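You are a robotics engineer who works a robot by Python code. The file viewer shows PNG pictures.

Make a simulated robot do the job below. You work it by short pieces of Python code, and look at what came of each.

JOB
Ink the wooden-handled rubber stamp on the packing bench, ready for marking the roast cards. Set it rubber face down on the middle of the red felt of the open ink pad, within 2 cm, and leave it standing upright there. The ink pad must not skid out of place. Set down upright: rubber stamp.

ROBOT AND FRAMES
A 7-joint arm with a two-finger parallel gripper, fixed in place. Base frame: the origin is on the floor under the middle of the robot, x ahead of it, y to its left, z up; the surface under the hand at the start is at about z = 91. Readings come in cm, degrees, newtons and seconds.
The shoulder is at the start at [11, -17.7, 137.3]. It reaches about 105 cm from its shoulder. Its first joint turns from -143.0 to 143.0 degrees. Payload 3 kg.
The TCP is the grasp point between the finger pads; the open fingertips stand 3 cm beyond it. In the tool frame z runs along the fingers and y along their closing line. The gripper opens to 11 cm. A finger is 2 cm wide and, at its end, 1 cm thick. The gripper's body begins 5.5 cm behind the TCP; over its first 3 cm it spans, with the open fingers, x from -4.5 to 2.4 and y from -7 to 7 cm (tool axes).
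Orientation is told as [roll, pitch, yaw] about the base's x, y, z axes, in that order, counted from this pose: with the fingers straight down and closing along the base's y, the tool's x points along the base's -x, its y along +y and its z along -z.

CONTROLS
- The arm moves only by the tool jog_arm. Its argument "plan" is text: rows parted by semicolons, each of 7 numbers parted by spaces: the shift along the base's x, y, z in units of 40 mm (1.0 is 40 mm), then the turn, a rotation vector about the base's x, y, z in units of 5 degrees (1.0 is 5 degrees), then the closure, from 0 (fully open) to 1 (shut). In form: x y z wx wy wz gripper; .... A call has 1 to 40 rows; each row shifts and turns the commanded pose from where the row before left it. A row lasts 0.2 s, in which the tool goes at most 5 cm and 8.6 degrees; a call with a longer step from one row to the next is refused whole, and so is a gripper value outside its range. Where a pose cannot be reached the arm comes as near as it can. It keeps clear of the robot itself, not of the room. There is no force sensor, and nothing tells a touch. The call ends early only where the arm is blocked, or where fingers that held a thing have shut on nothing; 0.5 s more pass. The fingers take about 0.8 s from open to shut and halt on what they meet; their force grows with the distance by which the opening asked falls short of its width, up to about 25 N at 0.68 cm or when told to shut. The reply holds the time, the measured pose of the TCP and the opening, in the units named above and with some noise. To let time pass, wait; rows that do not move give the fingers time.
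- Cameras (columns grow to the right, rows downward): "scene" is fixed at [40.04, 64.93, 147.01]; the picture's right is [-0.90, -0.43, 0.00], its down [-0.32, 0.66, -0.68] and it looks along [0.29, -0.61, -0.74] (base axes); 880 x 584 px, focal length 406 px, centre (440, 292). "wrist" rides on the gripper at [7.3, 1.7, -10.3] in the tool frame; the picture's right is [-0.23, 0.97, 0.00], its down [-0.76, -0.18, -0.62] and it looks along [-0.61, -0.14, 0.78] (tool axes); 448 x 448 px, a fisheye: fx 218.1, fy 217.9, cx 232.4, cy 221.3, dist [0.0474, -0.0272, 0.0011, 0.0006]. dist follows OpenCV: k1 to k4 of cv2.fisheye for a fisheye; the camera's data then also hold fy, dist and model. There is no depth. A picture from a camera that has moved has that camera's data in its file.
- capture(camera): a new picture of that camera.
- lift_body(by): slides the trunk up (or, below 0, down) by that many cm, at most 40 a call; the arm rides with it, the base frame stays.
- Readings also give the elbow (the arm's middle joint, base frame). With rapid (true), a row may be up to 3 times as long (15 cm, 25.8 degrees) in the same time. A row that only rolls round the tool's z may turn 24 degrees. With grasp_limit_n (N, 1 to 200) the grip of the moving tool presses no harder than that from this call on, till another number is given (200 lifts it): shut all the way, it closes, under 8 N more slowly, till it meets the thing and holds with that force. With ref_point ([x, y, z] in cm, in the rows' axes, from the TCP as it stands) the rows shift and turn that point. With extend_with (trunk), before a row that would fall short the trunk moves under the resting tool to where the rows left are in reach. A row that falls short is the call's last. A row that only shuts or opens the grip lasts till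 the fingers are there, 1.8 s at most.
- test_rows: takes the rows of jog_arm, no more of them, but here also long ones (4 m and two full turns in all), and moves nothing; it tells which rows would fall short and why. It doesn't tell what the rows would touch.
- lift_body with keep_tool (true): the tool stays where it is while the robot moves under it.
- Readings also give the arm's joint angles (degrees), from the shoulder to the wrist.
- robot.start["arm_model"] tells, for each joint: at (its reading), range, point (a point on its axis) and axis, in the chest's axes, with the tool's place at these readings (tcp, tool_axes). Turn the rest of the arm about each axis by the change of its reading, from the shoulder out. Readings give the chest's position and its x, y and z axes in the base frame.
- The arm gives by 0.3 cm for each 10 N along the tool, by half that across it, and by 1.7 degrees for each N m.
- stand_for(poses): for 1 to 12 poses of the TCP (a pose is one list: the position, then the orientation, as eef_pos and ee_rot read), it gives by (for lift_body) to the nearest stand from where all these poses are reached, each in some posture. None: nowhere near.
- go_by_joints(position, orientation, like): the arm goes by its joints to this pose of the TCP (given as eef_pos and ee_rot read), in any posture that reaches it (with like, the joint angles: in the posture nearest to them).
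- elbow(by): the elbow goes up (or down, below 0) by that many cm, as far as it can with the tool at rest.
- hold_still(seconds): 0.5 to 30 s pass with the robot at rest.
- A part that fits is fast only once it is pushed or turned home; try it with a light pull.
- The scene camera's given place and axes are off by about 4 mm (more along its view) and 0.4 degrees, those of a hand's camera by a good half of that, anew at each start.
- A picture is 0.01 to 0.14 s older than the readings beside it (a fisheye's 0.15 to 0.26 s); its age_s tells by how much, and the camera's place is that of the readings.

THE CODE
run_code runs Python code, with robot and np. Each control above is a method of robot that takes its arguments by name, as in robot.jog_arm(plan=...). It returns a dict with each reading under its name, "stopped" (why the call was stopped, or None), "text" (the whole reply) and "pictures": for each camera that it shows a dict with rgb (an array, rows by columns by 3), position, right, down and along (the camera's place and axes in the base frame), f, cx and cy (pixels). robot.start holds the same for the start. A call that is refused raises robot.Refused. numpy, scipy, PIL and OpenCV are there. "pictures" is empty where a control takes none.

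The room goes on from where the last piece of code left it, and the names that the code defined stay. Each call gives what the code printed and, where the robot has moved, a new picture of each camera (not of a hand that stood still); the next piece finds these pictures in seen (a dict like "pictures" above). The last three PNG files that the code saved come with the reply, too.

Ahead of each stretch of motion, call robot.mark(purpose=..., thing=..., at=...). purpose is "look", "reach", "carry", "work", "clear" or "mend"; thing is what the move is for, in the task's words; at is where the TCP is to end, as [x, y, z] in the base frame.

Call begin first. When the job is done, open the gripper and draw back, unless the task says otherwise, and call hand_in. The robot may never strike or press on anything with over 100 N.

Request:
begin()

```text
The code runs in /workdir/runs/start0.
t: 0.0
eef_pos: [55.17, 31.25, 116.15]
ee_rot: [0.0, 0.3, 0.0]
finger_gap: 11.0
joint angles: [-23.7, 37.1, -15.3, 2.5, 12.1, -39.4, 58.4]
elbow: [43.82, 12.96, 136.59]
trunk travel left (down, up): [-67.9, 21.1]
chest position: [0.29, 0.03, 128.65]
chest axes: [[1.0, 0.0, -0.0018], [0.0, 1.0, -0.0002], [0.0018, 0.0002, 1.0]]
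at 0 s; pictures: scene, wrist
```

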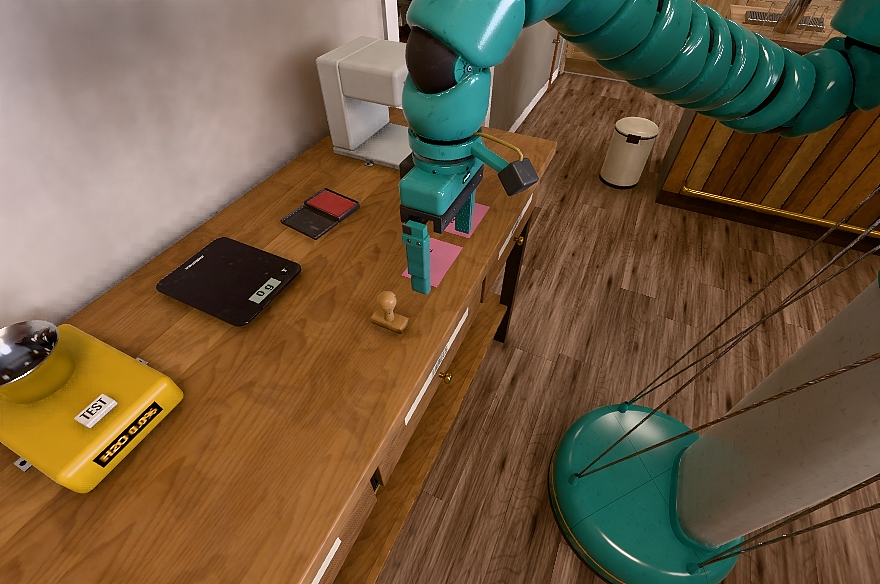

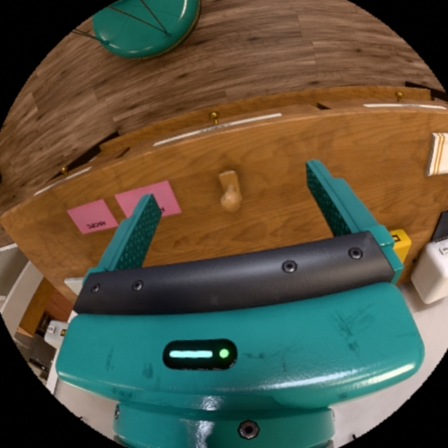

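```python
from PIL import Image
import cv2
S=robot.start
print({k:v for k,v in S.items() if k not in('pictures',)})
for k,p in S['pictures'].items():
    print(k,{a:b for a,b in p.items() if a!='rgb'})
sc=S['pictures']['scene']; wr=S['pictures']['wrist']
def crop(p,box,s,name):
    im=Image.fromarray(p['rgb'] if isinstance(p,dict) else p).crop(box); im=im.resize((im.width*s,im.height*s),Image.BICUBIC); im.save(name)
crop(sc,(355,275,425,345),12,'a.png')
crop(sc,(270,175,370,250),10,'b.png')
crop(wr,(200,155,265,220),12,'c.png')
```

```text
{'stopped': None, 'text': 't: 0.0\neef_pos: [55.17, 31.25, 116.15]\nee_rot: [0.0, 0.3, 0.0]\nfinger_gap: 11.0\njoint angles: [-23.7, 37.1, -15.3, 2.5, 12.1, -39.4, 58.4]\nelbow: [43.82, 12.96, 136.59]\ntrunk travel left (down, up): [-67.9, 21.1]\nchest position: [0.29, 0.03, 128.65]\nchest axes: [[1.0, 0.0, -0.0018], [0.0, 1.0, -0.0002], [0.0018, 0.0002, 1.0]]', 't': 0.0, 'eef_pos': [55.17, 31.25, 116.15], 'ee_rot': [0.0, 0.3, 0.0], 'finger_gap': 11.0, 'joint angles': [-23.7, 37.1, -15.3, 2.5, 12.1, -39.4, 58.4], 'elbow': [43.82, 12.96, 136.59], 'trunk travel left (down, up)': [-67.9, 21.1], 'chest position': [0.29, 0.03, 128.65], 'chest axes': [[1.0, 0.0, -0.0018], [0.0, 1.0, -0.0002], [0.0018, 0.0002, 1.0]], 'arm_model': {'at': [-23.73, 37.12, -15.3, 2.51, 12.12, -39.36, 58.35], 'range': [[-141.0, 141.0], [-24.0, 37.0], [-36.0, 36.0], [-17.0, 37.0], [-164.0, 164.0], [-39.0, 39.0], [-172.0, 172.0]], 'point': [[10.75, -17.75, 8.53], [20.12, -13.64, -6.92], [30.33, -7.27, -2.23], [43.48, 12.96, 7.53], [46.48, 17.85, 10.61], [54.75, 31.25, 7.1], [54.76, 31.25, 1.1]], 'axis': [[0.0018, 0.0002, -1.0], [1.2071, -2.7465, 0.0016], [0.6707, 0.2937, -1.8611], [3.1201, -2.3888, 0.7475], [0.4618, 0.7509, 0.472], [2.5539, -1.5741, 0.0054], [0.0024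, 0.0005, -1.0]], 'slides': [False, False, False, False, False, False, False], 'tcp': [54.8, 31.26, -12.4], 'tool_axes': [[-1.0, 0.0, -0.0024], [0.0, 1.0, 0.0005], [0.0024, 0.0005, -1.0]]}}
scene {'position': array([ 40.04,  64.93, 147.01]), 'right': array([-0.9032, -0.4292,  0.    ]), 'down': array([-0.3157,  0.6645, -0.6773]), 'along': array([ 0.2907, -0.6117, -0.7357]), 'f': 406.1, 'cx': 440.0, 'cy': 292.0, 'age_s': 0.046}
wrist {'position': array([ 48.01,  32.99, 126.55]), 'right': array([ 2.275e-01,  9.737e-01, -1.000e-04]), 'down': array([ 0.7625, -0.1781,  0.622 ]), 'along': array([ 0.6057, -0.1417, -0.783 ]), 'f': 218.1, 'cx': 232.4, 'cy': 221.3, 'fy': 217.9, 'dist': array([ 0.0474, -0.0272,  0.0011,  0.0006]), 'model': 'fisheye', 'age_s': 0.225}
at 0 s; pictures: a.png, b.png, c.png
```

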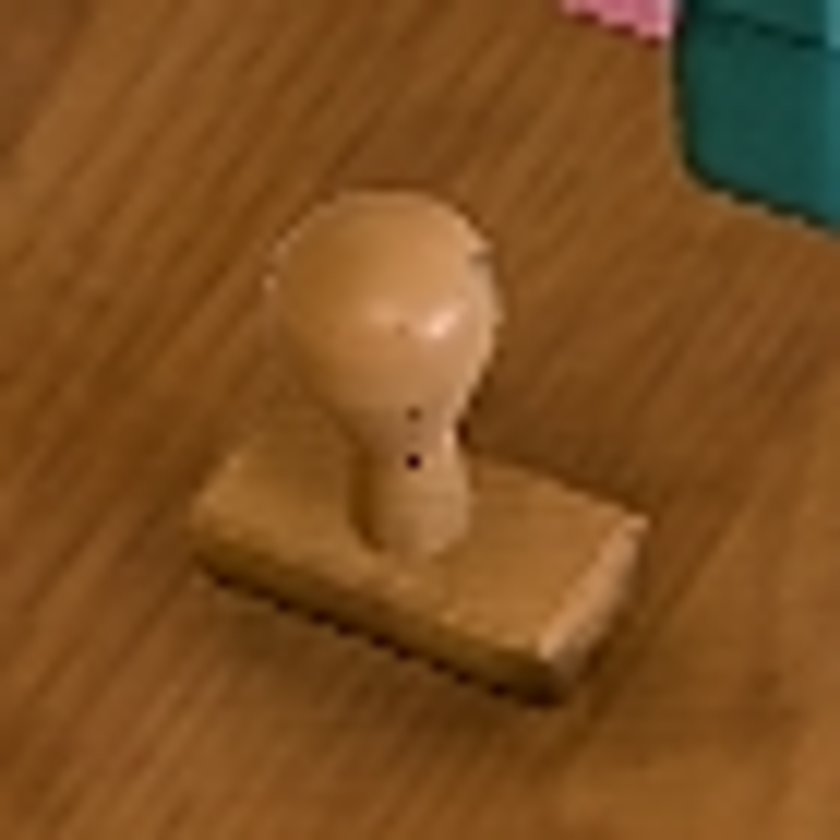

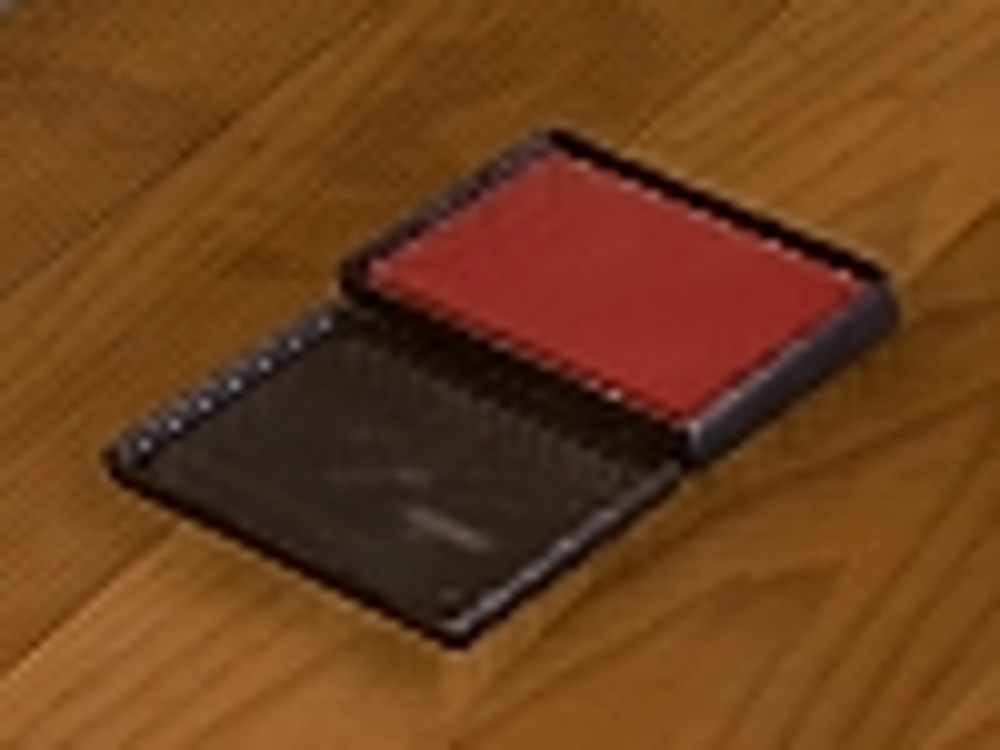

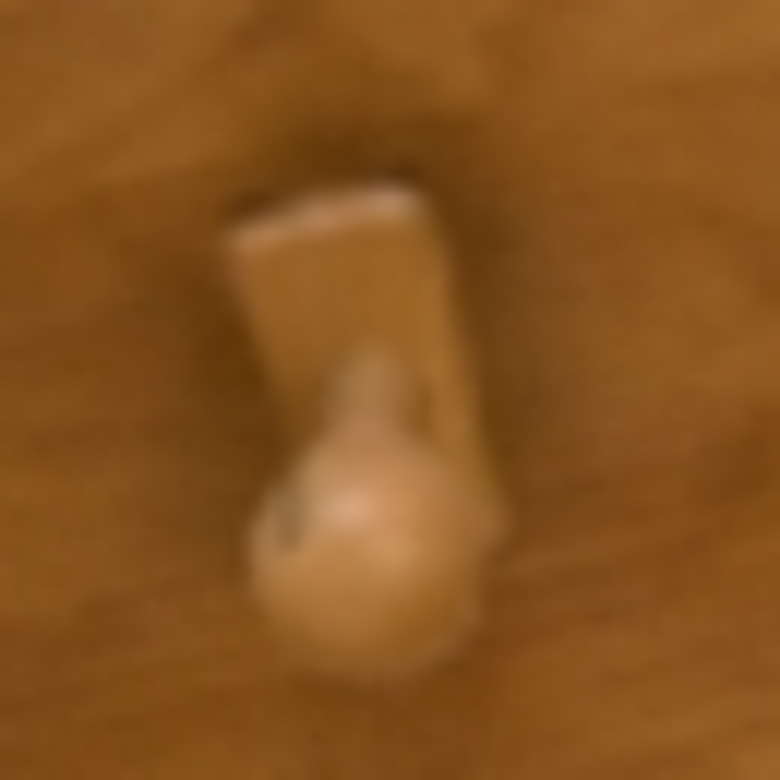

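```python
np.set_printoptions(precision=2,suppress=True)
def ray(p,u,v):
    if p.get('model')=='fisheye':
        K=np.array([[p['f'],0,p['cx']],[0,p['fy'],p['cy']],[0,0,1]])
        x,y=cv2.fisheye.undistortPoints(np.array([[[u,v]]],float),K,np.array(p['dist']))[0,0]
    else:
        x,y=(u-p['cx'])/p['f'],(v-p['cy'])/p['f']
    d=x*p['right']+y*p['down']+p['along']; return p['position'],d/np.linalg.norm(d)
def onz(p,u,v,z):
    o,d=ray(p,u,v); return o+d*(z-o[2])/d[2]
def tri(*rs):
    A=np.zeros((3,3));b=np.zeros(3)
    for o,d in rs:
        M=np.eye(3)-np.outer(d,d);A+=M;b+=M@o
    x=np.linalg.solve(A,b)
    return x,[round(float(np.linalg.norm(np.cross(x-o,d))),2) for o,d in rs]
def proj(p,X):
    X=np.array(X,float)-p['position']; c=np.array([X@p['right'],X@p['down'],X@p['along']])
    if p.get('model')=='fisheye':
        r=np.hypot(c[0],c[1]);th=np.arctan2(r,c[2]);k=p['dist']
        td=th*(1+k[0]*th**2+k[1]*th**4+k[2]*th**6+k[3]*th**8)
        return np.array([p['cx']+p['f']*td*c[0]/r,p['cy']+p['fy']*td*c[1]/r])
    return np.array([p['cx']+p['f']*c[0]/c[2],p['cy']+p['f']*c[1]/c[2]])
A=lambda X,Y:(355+X/12-.5,275+Y/12-.5)
B=lambda X,Y:(270+X/10-.5,175+Y/10-.5)
C=lambda X,Y:(200+X/12-.5,155+Y/12-.5)
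print('knob',tri(ray(sc,*A(385,300)),ray(wr,*C(365,565))))
print('corner -x -y',tri(ray(sc,*A(645,520)),ray(wr,*C(228,245))))
print('corner -x +y',tri(ray(sc,*A(543,655)),ray(wr,*C(420,200))))
print('corner +x +y',tri(ray(sc,*A(188,520)),ray(wr,*C(508,535))))
for z in (92.5,93):
    print(z,[onz(sc,*A(*q),z) for q in [(645,520),(543,655),(188,520)]])
    print(z,[onz(wr,*C(*q),z) for q in [(228,245),(420,200),(508,535)]])
for z in (92,92.5):
    P=np.array([onz(sc,*B(*q),z) for q in [(553,150),(868,288),(688,422),(362,272)]]);print(P,P.mean(0))
print([onz(sc,*B(*q),91) for q in [(900,320),(697,468),(455,650),(105,470)]])
print([onz(sc,*A(*q),91) for q in [(550,708),(210,582)]])
crop(sc,(390,190,510,300),8,'a.png')
crop(wr,(55,165,195,250),7,'c.png')
```

```text
knob (array([67.44, 28.02, 96.11]), [0.06, 0.06])
corner -x -y (array([64.43, 26.6 , 91.29]), [0.03, 0.03])
corner -x +y (array([64.38, 29.56, 91.47]), [0.12, 0.12])
corner +x +y (array([70.35, 29.61, 91.47]), [0.06, 0.06])
92.5 [array([63.92, 27.42, 92.5 ]), array([64.06, 30.18, 92.5 ]), array([69.85, 30.24, 92.5 ])]
92.5 [array([63.84, 26.82, 92.5 ]), array([63.77, 29.67, 92.5 ]), array([69.63, 29.72, 92.5 ])]
93 [array([63.7 , 27.77, 93.  ]), array([63.84, 30.5 , 93.  ]), array([69.58, 30.56, 93.  ])]
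93 [array([63.6 , 26.91, 93.  ]), array([63.54, 29.72, 93.  ]), array([69.31, 29.77, 93.  ])]
[[101.07   0.87  92.  ]
 [ 91.12   2.38  92.  ]
 [ 91.92   8.36  92.  ]
 [102.05   6.87  92.  ]] [96.54  4.62 92.  ]
[[100.52   1.45  92.5 ]
 [ 90.66   2.94  92.5 ]
 [ 91.45   8.87  92.5 ]
 [101.49   7.4   92.5 ]] [96.03  5.17 92.5 ]
[array([90.68,  1.99, 91.  ]), array([91.7 ,  8.64, 91.  ]), array([92.71, 16.06, 91.  ]), array([103.59,  14.37,  91.  ])]
[array([64.16, 30.01, 91.  ]), array([69.76, 30.14, 91.  ])]
at 0 s; pictures: a.png, c.png
```

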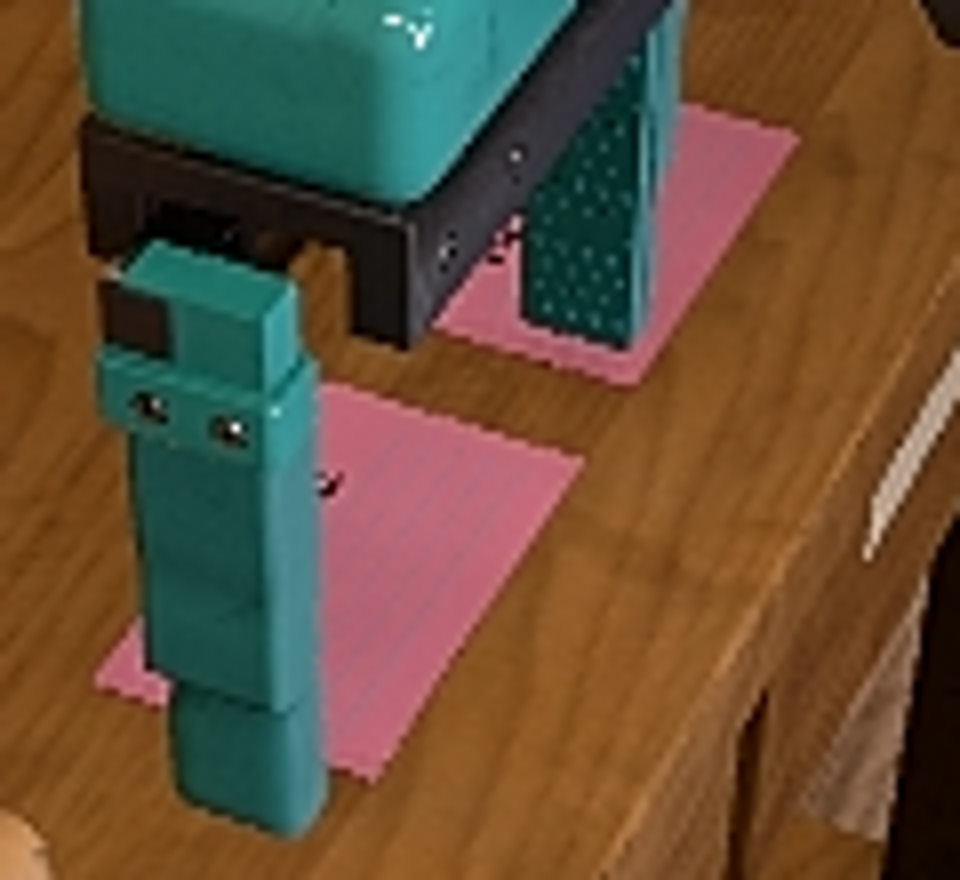

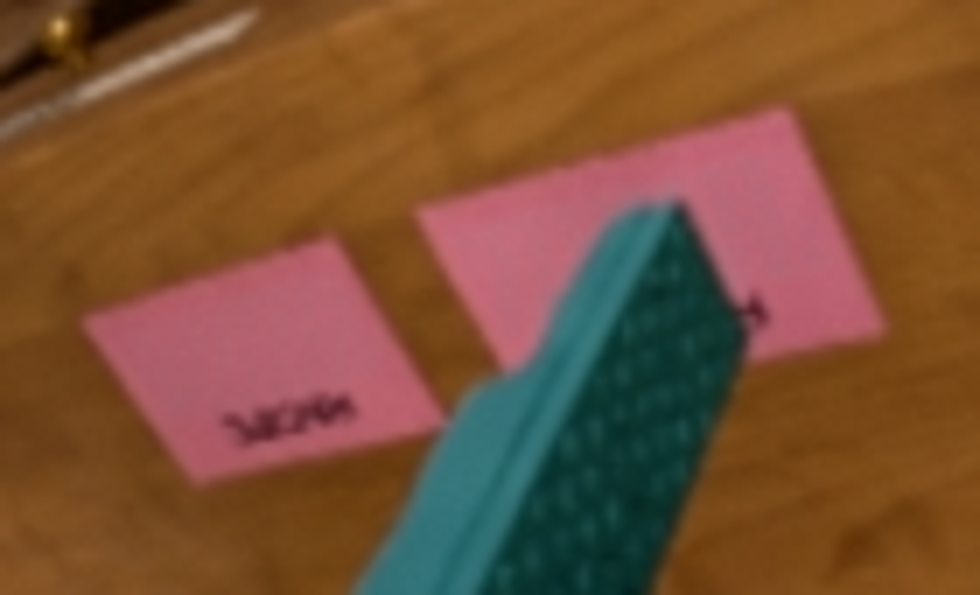

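```python
A2=lambda X,Y:(390+X/8-.5,190+Y/8-.5)
C2=lambda X,Y:(55+X/7-.5,165+Y/7-.5)
for a,c in [((800,133),(82,320)),((637,386),(332,235)),((585,459),(415,210)),((373,782),(788,104)),((93,683),(888,334)),((432,325),(447,424))]:
    print(tri(ray(sc,*A2(*a)),ray(wr,*C2(*c))))
for z in (90.5,91,91.5):
    P=np.array([onz(sc,*B(*q),z) for q in [(553,150),(868,288),(688,422),(362,272)]]);print(P,P.mean(0))
# fingertips check
for X in ([54.15,25.75,113.15],[56.15,25.75,113.15],[54.15,36.75,113.15],[54.15,37.75,113.15],[56.15,37.75,113.15]):
    print(X,(proj(sc,X)+.5-[390,190])*8,(proj(wr,X)+.5-[55,165])*7)
for poses in ([[67.4,28,97,0,0,0]],[[97.5,3.5,98.5,0,0,-8]],[[67.4,28,97,0,0,0],[97.5,3.5,98.5,0,0,-8],[97.5,3.5,110,0,0,-8],[67.4,28,106,0,0,0]]):
    print(robot.stand_for(poses=poses)['text'])
print(robot.test_rows(plan="3.06 -0.8 -2.5 0 0 0 0.4; 0 0 -2.3 0 0 0 0.4; 0 0 1.5 0 0 0 0.4; 7.5 -6.1 0 0 0 -1.6 0.4; 0 0 -1.2 0 0 0 0.4")['text'])
```

```text
(array([ 67.11, -23.6 ,  81.74]), [0.16, 0.16])
(array([64.49, -2.12, 87.79]), [0.14, 0.14])
(array([64.24,  2.2 , 88.55]), [0.17, 0.17])
(array([63.91, 16.15, 89.25]), [0.16, 0.16])
(array([71.8 , 16.23, 89.48]), [0.01, 0.01])
(array([69.03,  2.72, 92.62]), [0.52, 0.52])
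[[102.74  -0.88  90.5 ]
 [ 92.52   0.67  90.5 ]
 [ 93.34   6.82  90.5 ]
 [103.75   5.29  90.5 ]] [98.08  2.97 90.5 ]
[[102.18  -0.3   91.  ]
 [ 92.05   1.24  91.  ]
 [ 92.87   7.33  91.  ]
 [103.18   5.82  91.  ]] [97.57  3.52 91.  ]
[[101.63   0.29  91.5 ]
 [ 91.59   1.81  91.5 ]
 [ 92.39   7.84  91.5 ]
 [102.62   6.34  91.5 ]] [97.06  4.07 91.5 ]
[54.15, 25.75, 113.15] [653.7  356.63] [703.49 171.2 ]
[56.15, 25.75, 113.15] [541.42 323.36] [776.5  322.01]
[54.15, 36.75, 113.15] [358.39 802.67] [1775.37  -54.88]
[54.15, 37.75, 113.15] [327.23 849.74] [1872.75  -70.07]
[56.15, 37.75, 113.15] [201.22 804.98] [1876.14  108.52]
by: None
by: None
by: None
would fall short: row 1, 2, 3, 4, 5 (row 1: joint 2 at its end (1 is at the shoulder); short by 8.2 cm and 0.0 degrees; no clear posture reaches the last pose from here; with extend_with the robot looks for a place from which the rows are in reach)
at 0 s; pictures: scene, wrist
```

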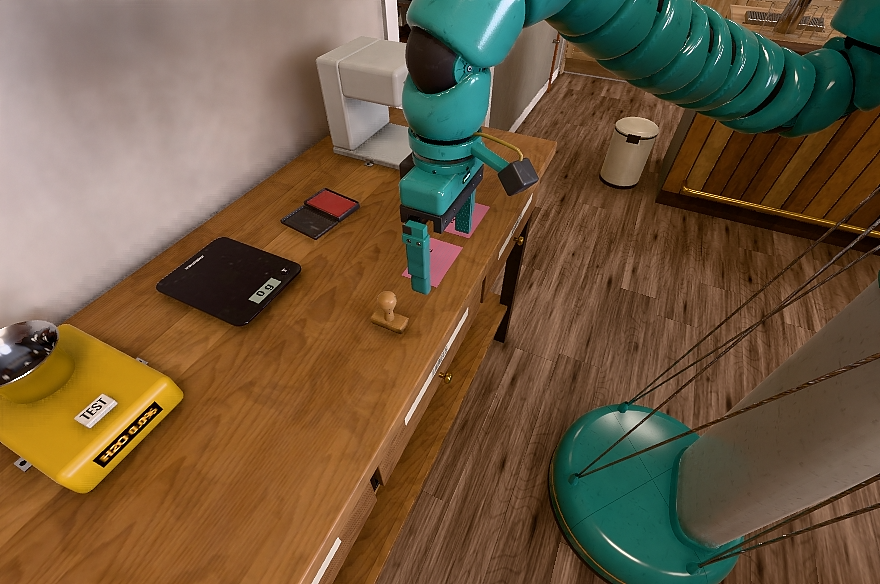

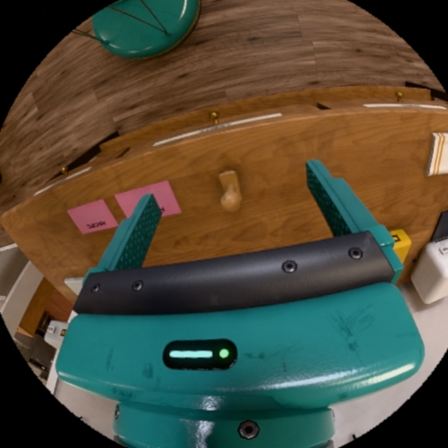

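```python
from scipy.spatial.transform import Rotation as R
from scipy.optimize import least_squares
M=S['arm_model']; q0=np.array(M['at']); rng=np.array(M['range']); PT=np.array(M['point']); AX=np.array(M['axis'])
chest0=np.array(S['chest position']); CA=np.array(S['chest axes']).T
R0=np.diag([-1.,1,-1])
def fk(q,dz=0,full=False):
    Rm=np.eye(3);t=np.zeros(3);pts=[]
    for i in range(7):
        pts.append(Rm@PT[i]+t)
        r=R.from_rotvec(AX[i]*np.radians(q[i]-q0[i])).as_matrix()
        t=t+Rm@(PT[i]-r@PT[i]);Rm=Rm@r
    c=chest0+[0,0,dz]
    p=CA@(Rm@np.array(M['tcp'])+t)+c; T=CA@Rm@np.array(M['tool_axes']).T
    if full: return p,T,np.array([CA@x+c for x in pts])
    return p,T
def rot(rpy): return R.from_euler('xyz',rpy,degrees=True).as_matrix()@R0
def rpy(T): return R.from_matrix(T@R0).as_euler('xyz',degrees=True)
print(fk(q0,full=True))
for pos in ([67.4,28,97],[97.5,3.5,98]):
  for pit in (0,-10,-20,-30,-45,-60,-75):
    print(pos,pit,[robot.stand_for(poses=[pos+[0,pit,yaw]])['text'] for yaw in (-10,0,15,30)])
```

```text
(array([ 55.07,  31.29, 116.15]), array([[-1.,  0.,  0.],
       [-0.,  1.,  0.],
       [-0.,  0., -1.]]), array([[ 11.06, -17.72, 137.16],
       [ 20.4 , -13.61, 121.7 ],
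       [ 30.62,  -7.24, 126.37],
       [ 43.78,  12.99, 136.1 ],
       [ 46.79,  17.88, 139.17],
       [ 55.05,  31.28, 135.65],
       [ 55.05,  31.28, 129.65]]))
[67.4, 28, 97] 0 ['by: None', 'by: None', 'by: None', 'by: None']
[67.4, 28, 97] -10 ['by: None', 'by: -10.0', 'by: -10.0', 'by: -10.0']
[67.4, 28, 97] -20 ['by: -20.0', 'by: -10.0', 'by: -10.0', 'by: -10.0']
[67.4, 28, 97] -30 ['by: -10.0', 'by: -10.0', 'by: 0.0', 'by: 0.0']
[67.4, 28, 97] -45 ['by: -10.0', 'by: 0.0', 'by: 0.0', 'by: 0.0']
[67.4, 28, 97] -60 ['by: -10.0', 'by: 0.0', 'by: 0.0', 'by: 0.0']
[67.4, 28, 97] -75 ['by: -10.0', 'by: 0.0', 'by: 0.0', 'by: 0.0']
[97.5, 3.5, 98] 0 ['by: None', 'by: None', 'by: None', 'by: None']
[97.5, 3.5, 98] -10 ['by: None', 'by: None', 'by: None', 'by: None']
[97.5, 3.5, 98] -20 ['by: None', 'by: None', 'by: None', 'by: None']
[97.5, 3.5, 98] -30 ['by: None', 'by: None', 'by: None', 'by: None']
[97.5, 3.5, 98] -45 ['by: None', 'by: None', 'by: None', 'by: None']
[97.5, 3.5, 98] -60 ['by: None', 'by: -20.0', 'by: -20.0', 'by: -20.0']
[97.5, 3.5, 98] -75 ['by: -30.0', 'by: -30.0', 'by: -30.0', 'by: -30.0']
at 0 s; pictures: scene, wrist
```

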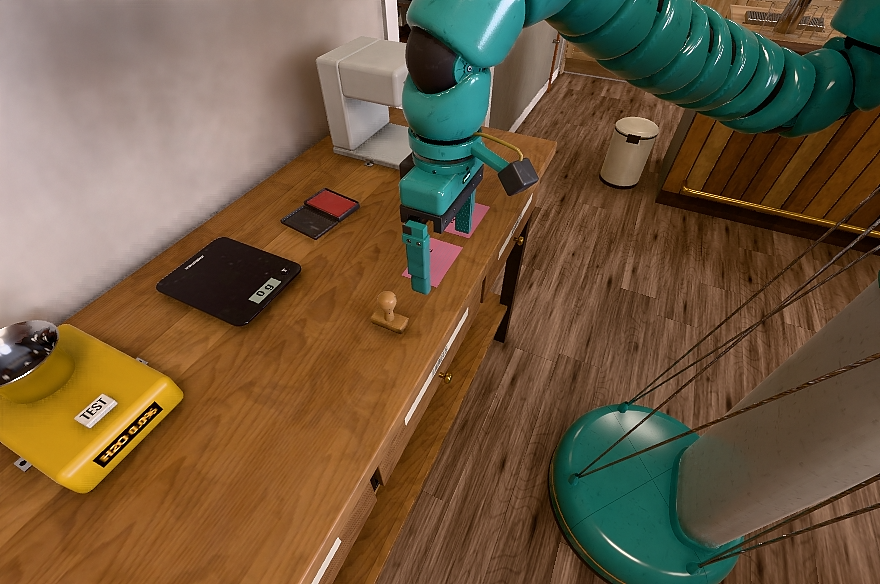

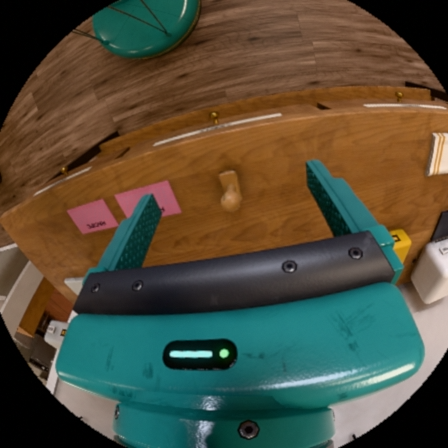

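```python
NM=np.round(np.linalg.norm(AX,axis=1)).astype(int); U=AX/np.linalg.norm(AX,axis=1)[:,None]
# rebuild hinge chain at q0
H=[(0,PT[0])]; d=U[0].copy()
def rv(a,deg): return R.from_rotvec(a*np.radians(deg)).as_matrix()
for i in range(1,7):
    if NM[i]==1: H.append((i,PT[i])); continue
    ds=[rv(U[i],q0[i]*k)@d for k in range(1,NM[i]+1)]
    ps=[PT[i]]
    for k in range(NM[i]-2,-1,-1): ps.insert(0,ps[0]-6.5*ds[k])
    H+= [(i,p) for p in ps]; d=ds[-1]
print([round(float(np.linalg.norm(H[k+1][1]-H[k][1])),2) for k in range(len(H)-1)],d)
def fk(q,dz=0,full=False):
    Rm=np.eye(3);t=np.zeros(3);pts=[]
    rs=R.from_rotvec(U*np.radians(np.array(q)-q0)[:,None]).as_matrix()
    for i,P in H:
        pts.append(Rm@P+t); r=rs[i]
        t=t+Rm@(P-r@P);Rm=Rm@r
    c=chest0+[0,0,dz]
    p=CA@(Rm@np.array(M['tcp'])+t)+c; T=CA@Rm@np.array(M['tool_axes']).T
    if full: return p,T,np.array(pts)@CA.T+c
    return p,T
def ik(p,T,dz,qi,w=0.002):
    qi=np.clip(qi,rng[:,0]+.01,rng[:,1]-.01)
    def f(q):
        a,b=fk(q,dz); return np.r_[a-p,R.from_matrix(b@T.T).as_rotvec()*30,w*(q-qi)*NM]
    s=least_squares(f,qi,bounds=(rng[:,0],rng[:,1]),max_nfev=60)
    return s.x,np.linalg.norm(s.fun[:6])
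seeds=[q0,np.array([-14,30,0,5,0,-10,0.]),np.array([0,35,-30,20,60,-20,0.]),np.array([-60,35,30,20,-60,-20,0.]),np.array([-40,35,0,25,0,15,0.])]
for pit in (-50,-55,-60):
  for dz in (-10,-15,-20,-25):
    out=[]
    for p,yaw in (([67.4,28,96],24),([67.4,28,102],24),([97.5,3.5,97],15),([97.5,3.5,102],15)):
        r=min((ik(np.array(p),rot([0,pit,yaw]),dz,s) for s in seeds),key=lambda r:round(r[1],1))
        out.append(f"{r[1]:.1f} {np.round(r[0]).astype(int)}")
    print(pit,dz,*out)
```

```text
[8.52, 6.5, 6.5, 6.53, 6.5, 6.56, 6.5, 6.5, 6.5, 6.51, 5.93, 6.5, 6.5, 6.0] [ 0.  0. -1.]
-50 -10 0.0 [-32  17 -15  22 -37 -30   6] 0.0 [-35  19 -13  23 -34 -33   5] 1.1 [-13  32   0  -1   2 -14  -2] 1.1 [-13  33   0  -1   2 -15  -2]
-50 -15 0.0 [-31  19 -17  22 -39 -32   4] 0.0 [ -4  22 -36  16 -53 -30  12] 1.1 [-13  33   0  -1   2 -15  -2] 1.4 [-13  35   0  -1   2 -16  -2]
-50 -20 0.0 [ -5  21 -36  16 -54 -30  12] 0.0 [  0  25 -36  15 -45 -32  18] 1.4 [-13  35   0  -1   2 -16  -2] 2.0 [-13  36   0  -1   1 -18  -2]
-50 -25 0.0 [ -1  25 -36  15 -47 -32  16] 0.0 [  7  31 -36  12 -27 -32  28] 2.0 [-13  36   0  -1   1 -18  -2] 2.9 [-13  37   0   0   1 -19  -2]
-55 -10 0.0 [-24  15 -24  22 -49 -26   3] 0.0 [-36  18 -12  24 -35 -31   4] 0.1 [-13  31   0  -1   2 -12  -2] 0.0 [-11  32  -2   0   1 -14  -1]
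-55 -15 0.0 [-39  17  -9  24 -30 -31   6] 0.0 [-36  20 -13  23 -35 -33   4] 0.0 [-11  32  -2   0   1 -14  -1] 0.2 [-13  34   0  -1   2 -15  -2]
-55 -20 0.0 [-35  19 -14  23 -37 -32   3] 0.0 [ -5  23 -36  17 -53 -30  12] 0.2 [-13  34   0  -1   2 -15  -2] 0.8 [-13  36   0  -1   2 -16  -2]
-55 -25 0.0 [ -6  22 -36  17 -55 -30  11] 0.0 [  0  27 -36  15 -43 -32  19] 0.8 [-13  36   0  -1   2 -16  -2] 1.6 [-13  37   0  -1   2 -17  -2]
-60 -10 0.0 [-27  14 -22  22 -48 -24   2] 0.0 [-27  16 -23  23 -48 -27   1] 0.0 [ -3  28  -7   3  -4 -13   3] 0.0 [ -2  29  -8   4  -4 -15   4]
-60 -15 0.0 [-27  16 -23  23 -49 -26   1] 0.0 [-42  19  -6  25 -29 -32   5] 0.0 [ -2  29  -8   4  -4 -15   4] 0.0 [ -3  31  -7   4  -2 -16   3]
-60 -20 0.0 [-42  18  -6  25 -28 -32   6] 0.0 [-36  21 -14  24 -37 -32   2] 0.0 [ -3  31  -7   4  -2 -16   3] 0.0 [ -6  33  -5   2   0 -16   2]
-60 -25 0.0 [-35  21 -15  24 -39 -32   2] 0.0 [ -5  24 -36  17 -53 -30  12] 0.0 [ -6  33  -5   2   0 -16   2] 0.4 [-13  37   0  -1   2 -15  -2]
at 0 s; pictures: none, as the robot has not moved
```

```python
u=np.array([np.cos(np.radians(14)),np.sin(np.radians(14)),0])
for pit in (-55,-60,-63,-66,-70):
    print(pit,[ (dz,[round(8-ik(np.array([98,3,z])+8*u,rot([0,pit,14]),dz,np.array([-14,30,0,2,0,-12,0.]))[1],1) for z in (97,101)]) for dz in (0,-10,-15,-20)])
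def rows(p0,T0,p1,T1,g0,g1=None,n=None,vs=3.0,va=6.0,ease=True):
    g1=g0 if g1 is None else g1
    dp=np.array(p1,float)-p0; w=R.from_matrix(T1@T0.T).as_rotvec(degrees=True)
    if n is None: n=max(2,int(np.ceil(max(np.linalg.norm(dp)/vs,np.linalg.norm(w)/va)))+1)
    f=np.ones(n)
    if ease and n>2: f[0]=f[-1]=.5
    f/=f.sum(); s=np.cumsum(f)
    return [np.r_[dp*a/4,w*a/5,g0+(g1-g0)*b] for a,b in zip(f,s)]
txt=lambda rs:"; ".join(" ".join(f"{x:.4f}" for x in r) for r in rs)
p0=np.array(S['eef_pos']);T0=rot(S['ee_rot'])
for tgt in ([62,25.5,117],[62,25.5,113],[60,25,110],[62,25.5,102]):
    print(tgt,robot.test_rows(plan=txt(rows(p0,T0,tgt,rot([0,-62,24]),0,.35)))['text'])
print(robot.test_rows(plan=txt(rows(p0,T0,[62,25.5,102],rot([0,-62,24]),0,.35)+rows(np.array([62,25.5,102]),rot([0,-62,24]),[98,3,99],rot([0,-62,15]),.35)))['text'])
for pit in (-58,-60,-62,-65):
    print(pit,robot.stand_for(poses=[[62,25.5,101,0,pit,24],[67.4,28,96,0,pit,24],[67.4,28,101,0,pit,24],[98,3,101,0,pit,15],[98,3,97,0,pit,15]])['text'])
crop(sc,(385,110,555,305),5,'a.png')
```

```text
-55 [(0, [np.float64(-1.2), np.float64(-0.5)]), (-10, [np.float64(0.1), np.float64(0.3)]), (-15, [np.float64(0.3), np.float64(0.2)]), (-20, [np.float64(0.2), np.float64(-0.1)])]
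-60 [(0, [np.float64(-0.6), np.float64(0.1)]), (-10, [np.float64(0.9), np.float64(1.1)]), (-15, [np.float64(1.2), np.float64(1.2)]), (-20, [np.float64(1.1), np.float64(0.9)])]
-63 [(0, [np.float64(-0.4), np.float64(0.4)]), (-10, [np.float64(1.3), np.float64(1.6)]), (-15, [np.float64(1.6), np.float64(1.7)]), (-20, [np.float64(1.6), np.float64(1.4)])]
-66 [(0, [np.float64(-0.2), np.float64(0.7)]), (-10, [np.float64(1.6), np.float64(2.0)]), (-15, [np.float64(2.0), np.float64(2.1)]), (-20, [np.float64(2.1), np.float64(1.9)])]
-70 [(0, [np.float64(0.0), np.float64(0.9)]), (-10, [np.float64(2.0), np.float64(2.4)]), (-15, [np.float64(2.4), np.float64(2.6)]), (-20, [np.float64(2.6), np.float64(2.5)])]
[62, 25.5, 117] would fall short: row 6, 7, 8, 9, 10, 11, 12, 13 (row 6: joint 3, 6 at its end (1 is at the shoulder); short by 0.5 cm and 2.0 degrees; another posture of the arm reaches the last pose; with extend_with the robot looks for a place from which the rows are in reach)
[62, 25.5, 113] every row is in reach
[60, 25, 110] would fall short: row 6, 7, 8, 9, 10, 11, 12, 13 (row 6: joint 3, 6 at its end (1 is at the shoulder); short by 0.8 cm and 6.0 degrees; another posture of the arm reaches the last pose; with extend_with the robot looks for a place from which the rows are in reach)
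[62, 25.5, 102] every row is in reach
would fall short: row 29 (row 29: the arm can't take that pose from this posture; short by 0.6 cm and 0.0 degrees; the last pose is in reach with the trunk moved by -5.0 cm; with extend_with the robot looks for a place from which the rows are in reach)
-58 by: -10.0
-60 by: -20.0
-62 by: -20.0
-65 by: -20.0
at 0 s; pictures: scene, wrist, a.png
```

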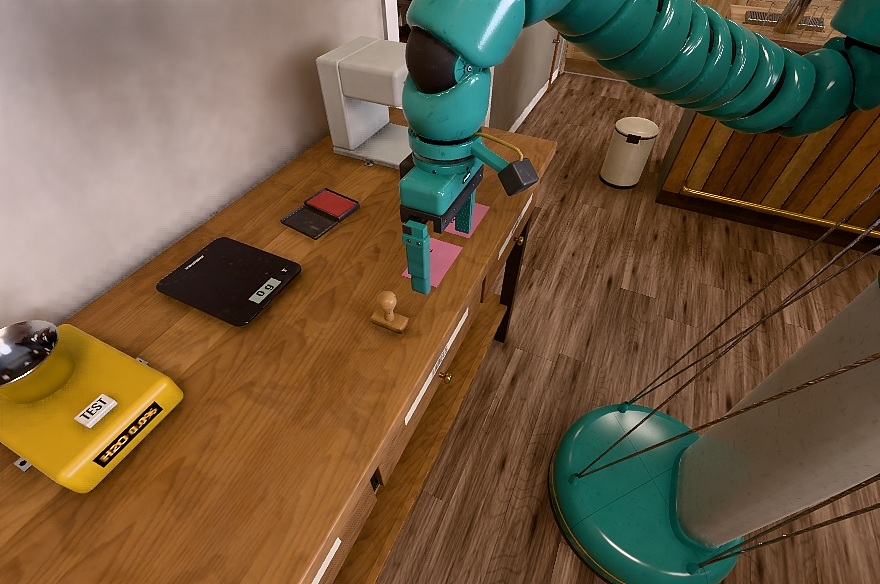

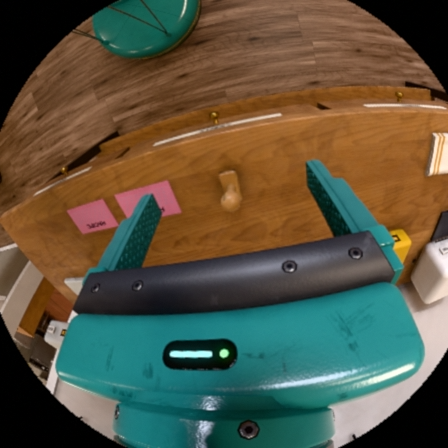

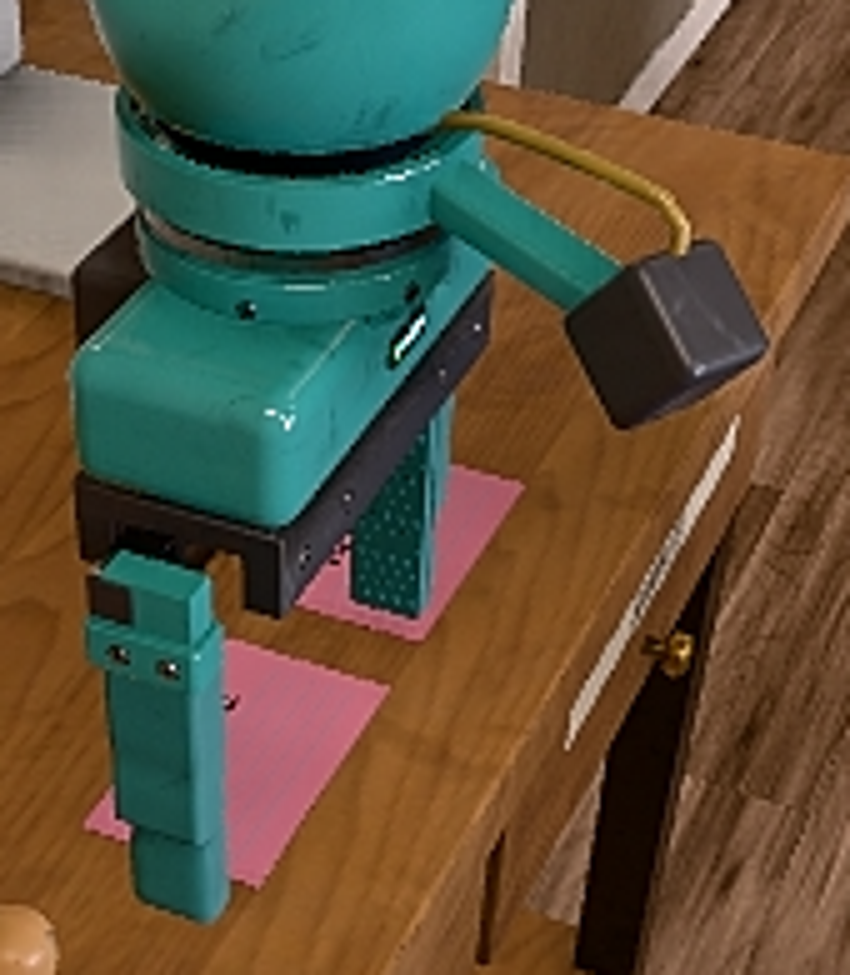

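```python
TG=rot([0,-62,24])
pl=txt(rows(p0,T0,[62.5,25.8,112.5],TG,0,.35))
t=robot.test_rows(plan=pl)['text'];print(t)
if t.startswith('every'):
    robot.mark(purpose='reach',thing='rubber stamp',at=[62.5,25.8,100.5])
    r=robot.jog_arm(plan=pl);print(r['text'])
    if r['stopped'] is None and np.linalg.norm(np.array(r['eef_pos'])-[62.5,25.8,112.5])<1:
        r=robot.lift_body(by=-12);print(r['text'])
```

```text
every row is in reach
t: 4.2
eef_pos: [62.31, 25.95, 112.51]
ee_rot: [0.1, -62.2, 23.8]
finger_gap: 7.27
joint angles: [-32.9, 13.8, -28.2, 26.7, -60.3, -25.8, -8.3]
elbow: [26.64, 13.34, 109.62]
joints allow a turn about the tool's z of: [180.0, -210.0]
trunk travel left (down, up): [-67.9, 21.1]
chest position: [0.13, 0.11, 128.8]
chest axes: [[1.0, 0.0001, -0.0012], [-0.0001, 1.0, 0.0], [0.0012, 0.0, 1.0]]
t: 6.2
eef_pos: [62.42, 26.05, 100.79]
ee_rot: [0.2, -62.3, 23.7]
finger_gap: 7.27
joint angles: [-32.8, 13.9, -28.2, 26.7, -60.4, -25.8, -8.3]
elbow: [26.67, 13.48, 97.71]
trunk travel left (down, up): [-55.9, 33.1]
chest position: [0.17, 0.01, 116.86]
chest axes: [[1.0, 0.0, -0.0011], [0.0, 1.0, 0.0], [0.0011, 0.0, 1.0]]
at 6 s; pictures: scene, wrist
```

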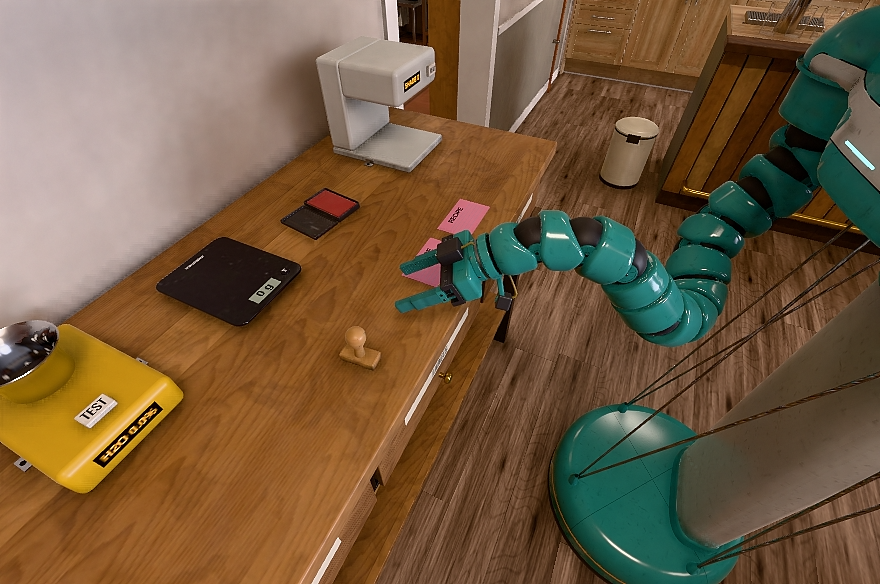

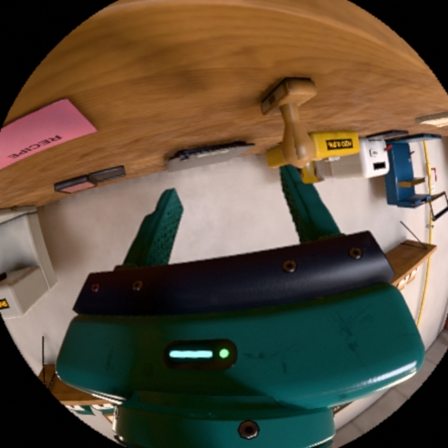

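```python
sc1,wr1=seen['scene'],seen['wrist']
sc2=robot.capture(camera='scene')['pictures']['scene']; rr=robot.capture(camera='wrist'); wr2=rr['pictures']['wrist']
print(rr['text'])
print({a:b for a,b in wr2.items() if a!='rgb'})
print(np.abs(sc1['rgb'][310:380,325:395].astype(int)-sc2['rgb'][310:380,325:395]).mean(), np.abs(sc['rgb'][175:250,270:370].astype(int)-sc2['rgb'][175:250,270:370]).mean())
crop(sc2,(325,310,395,380),12,'a.png')
crop(wr2,(245,65,345,185),8,'b.png')
crop(wr2,(0,85,140,205),7,'c.png')
```

```text
taken
{'position': array([50.4 , 22.41, 99.02]), 'right': array([-0.3 ,  0.93,  0.2 ]), 'down': array([-0.11, -0.25,  0.96]), 'along': array([0.95, 0.26, 0.17]), 'f': 218.1, 'cx': 232.4, 'cy': 221.3, 'fy': 217.9, 'dist': array([ 0.05, -0.03,  0.  ,  0.  ]), 'model': 'fisheye', 'age_s': 0.244}
0.8010884353741496 2.760222222222222
at 6 s; pictures: a.png, b.png, c.png
```

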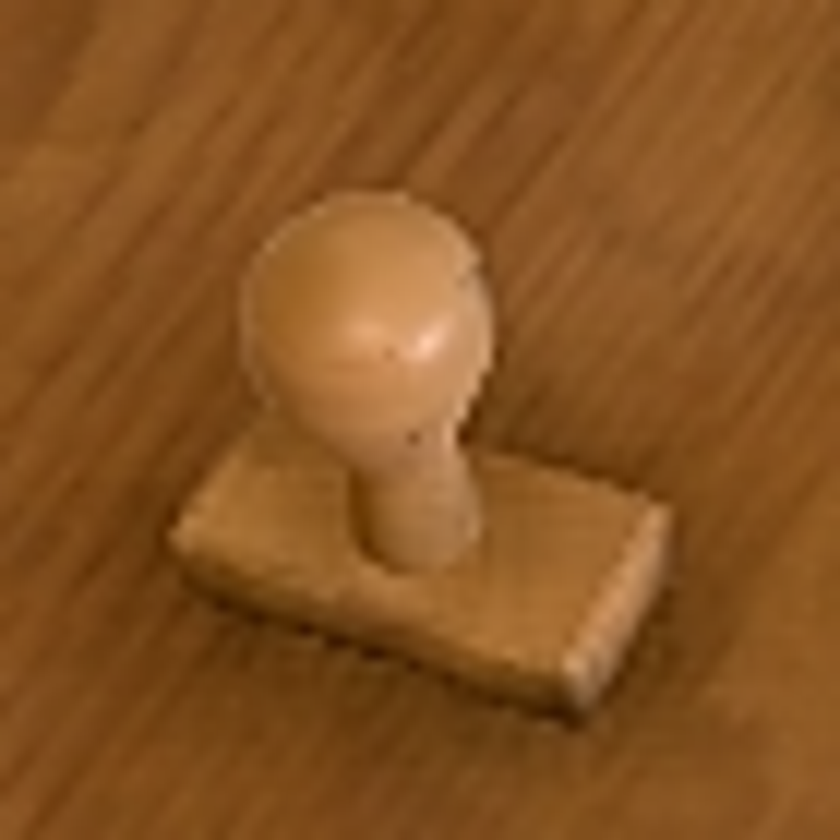

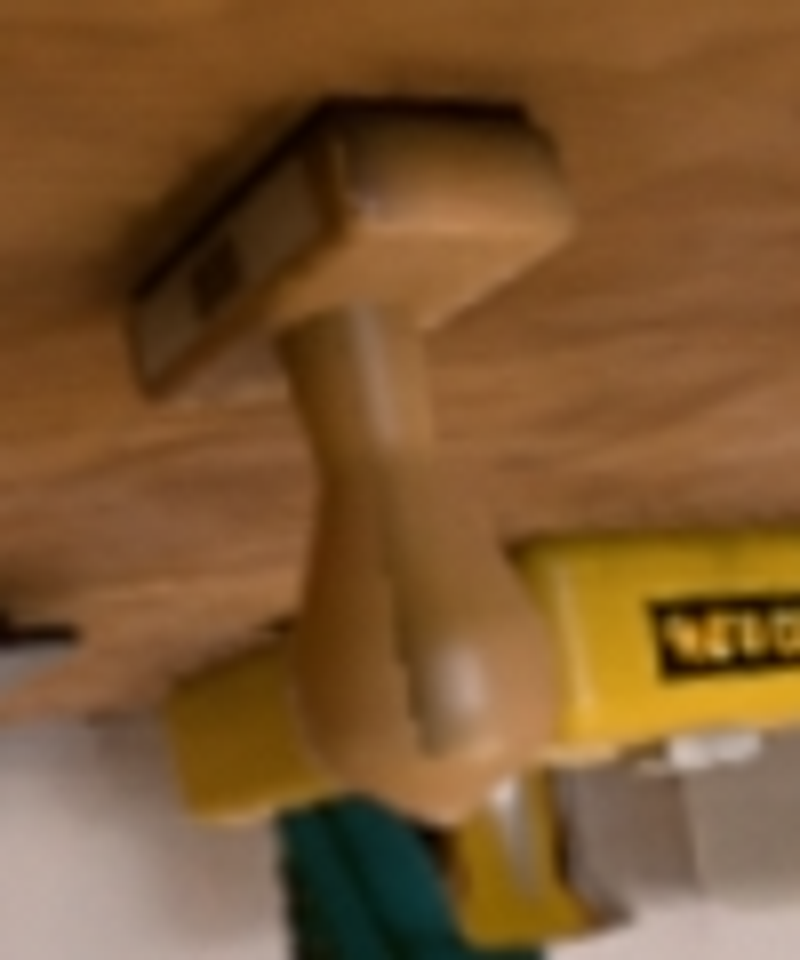

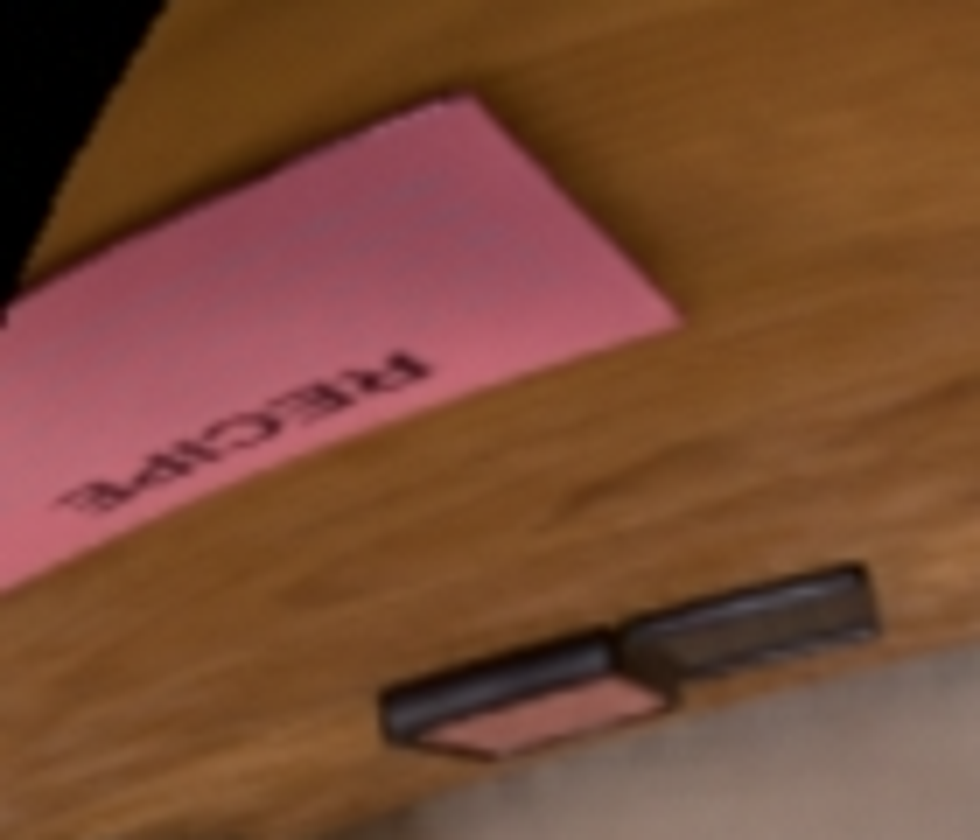

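```python
A3=lambda X,Y:(325+X/12-.5,310+Y/12-.5)
B3=lambda X,Y:(245+X/8-.5,65+Y/8-.5)
C3=lambda X,Y:(0+X/7-.5,85+Y/7-.5)
print('knob',tri(ray(sc2,*A3(368,315)),ray(wr2,*B3(425,690))))
print('top',tri(ray(sc2,*A3(358,255)),ray(wr2,*B3(440,820))))
for n,a,b in [('-x-y',(672,510),(345,225)),('-x+y',(572,675),(572,222)),('+x-y',(268,392),(155,397))]:
    print(n,tri(ray(sc2,*A3(*a)),ray(wr2,*B3(*b))))
print([onz(sc2,*A3(*q),91.7) for q in [(672,510),(572,675),(168,540)]])
print('cards')
for a,c in [((373,782),(470,92)),((93,683),(688,322))]:
    print(tri(ray(sc,*A2(*a)),ray(wr2,*C3(*c))))
for a,c in [((788,104),(470,92)),((888,334),(688,322))]:
    print(tri(ray(wr,*C2(*a)),ray(wr2,*C3(*c))))
print('felt')
F=[]
for a,c in [((553,150),(497,755)),((868,288),(420,735)),((688,422),(612,675)),((362,272),(668,703))]:
    x=tri(ray(sc,*B(*a)),ray(wr2,*C3(*c)));print(x);F.append(x[0])
print(np.mean(F,0))
print('pad base')
for a,c in [((900,320),(380,692)),((697,468),(612,625)),((455,650),(865,560))]:
    print(tri(ray(sc,*B(*a)),ray(wr2,*C3(*c))))
# overlay of the fingers for camera check
def tool(r): return np.array(r['eef_pos']),rot(r['ee_rot'])
def overlay(p,box,s,pts,name):
    im=np.array(Image.fromarray(p['rgb']).crop(box).resize(((box[2]-box[0])*s,(box[3]-box[1])*s),Image.BICUBIC))
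    for X in pts:
        u=(proj(p,X)+.5-box[:2])*s; cv2.circle(im,(int(u[0]),int(u[1])),4,(255,255,0),-1)
    Image.fromarray(im).save(name)
p,T=tool(r);g=r['finger_gap']/2
tips=[p+T@[x,y,3] for x in(-1,1) for y in (-g-1,-g,g,g+1)]
overlay(sc2,(385,225,525,325),7,tips+[wr2['position']],'a.png')
overlay(wr2,(130,140,350,280),4,tips,'b.png')
```

```text
knob (array([68.4 , 36.17, 96.66]), [0.75, 0.75])
top (array([68.3, 36.1, 98.2]), [0.92, 0.92])
-x-y (array([65.6 , 34.5 , 91.64]), [0.7, 0.7])
-x+y (array([65.34, 37.49, 91.69]), [0.58, 0.58])
+x-y (array([71.71, 35.1 , 91.6 ]), [0.74, 0.74])
[array([64.95, 35.11, 91.7 ]), array([64.79, 37.92, 91.7 ]), array([70.85, 38.45, 91.7 ])]
cards
(array([63.41, 17.37, 91.04]), [0.18, 0.18])
(array([70.97, 17.4 , 91.13]), [0.17, 0.17])
(array([62.74, 17.38, 91.62]), [0.13, 0.13])
(array([70.5 , 17.27, 91.46]), [0.13, 0.13])
felt
(array([101.08,   0.63,  92.08]), [0.23, 0.23])
(array([90.76,  2.75, 92.41]), [0.06, 0.06])
(array([91.75,  8.43, 92.24]), [0.13, 0.13])
(array([102.13,   6.68,  92.  ]), [0.14, 0.14])
[96.43  4.62 92.18]
pad base
(array([90.78,  1.77, 90.92]), [0.09, 0.09])
(array([91.7 ,  8.63, 91.01]), [0.02, 0.02])
(array([92.92, 15.78, 90.87]), [0.13, 0.13])
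at 6 s; pictures: a.png, b.png
```

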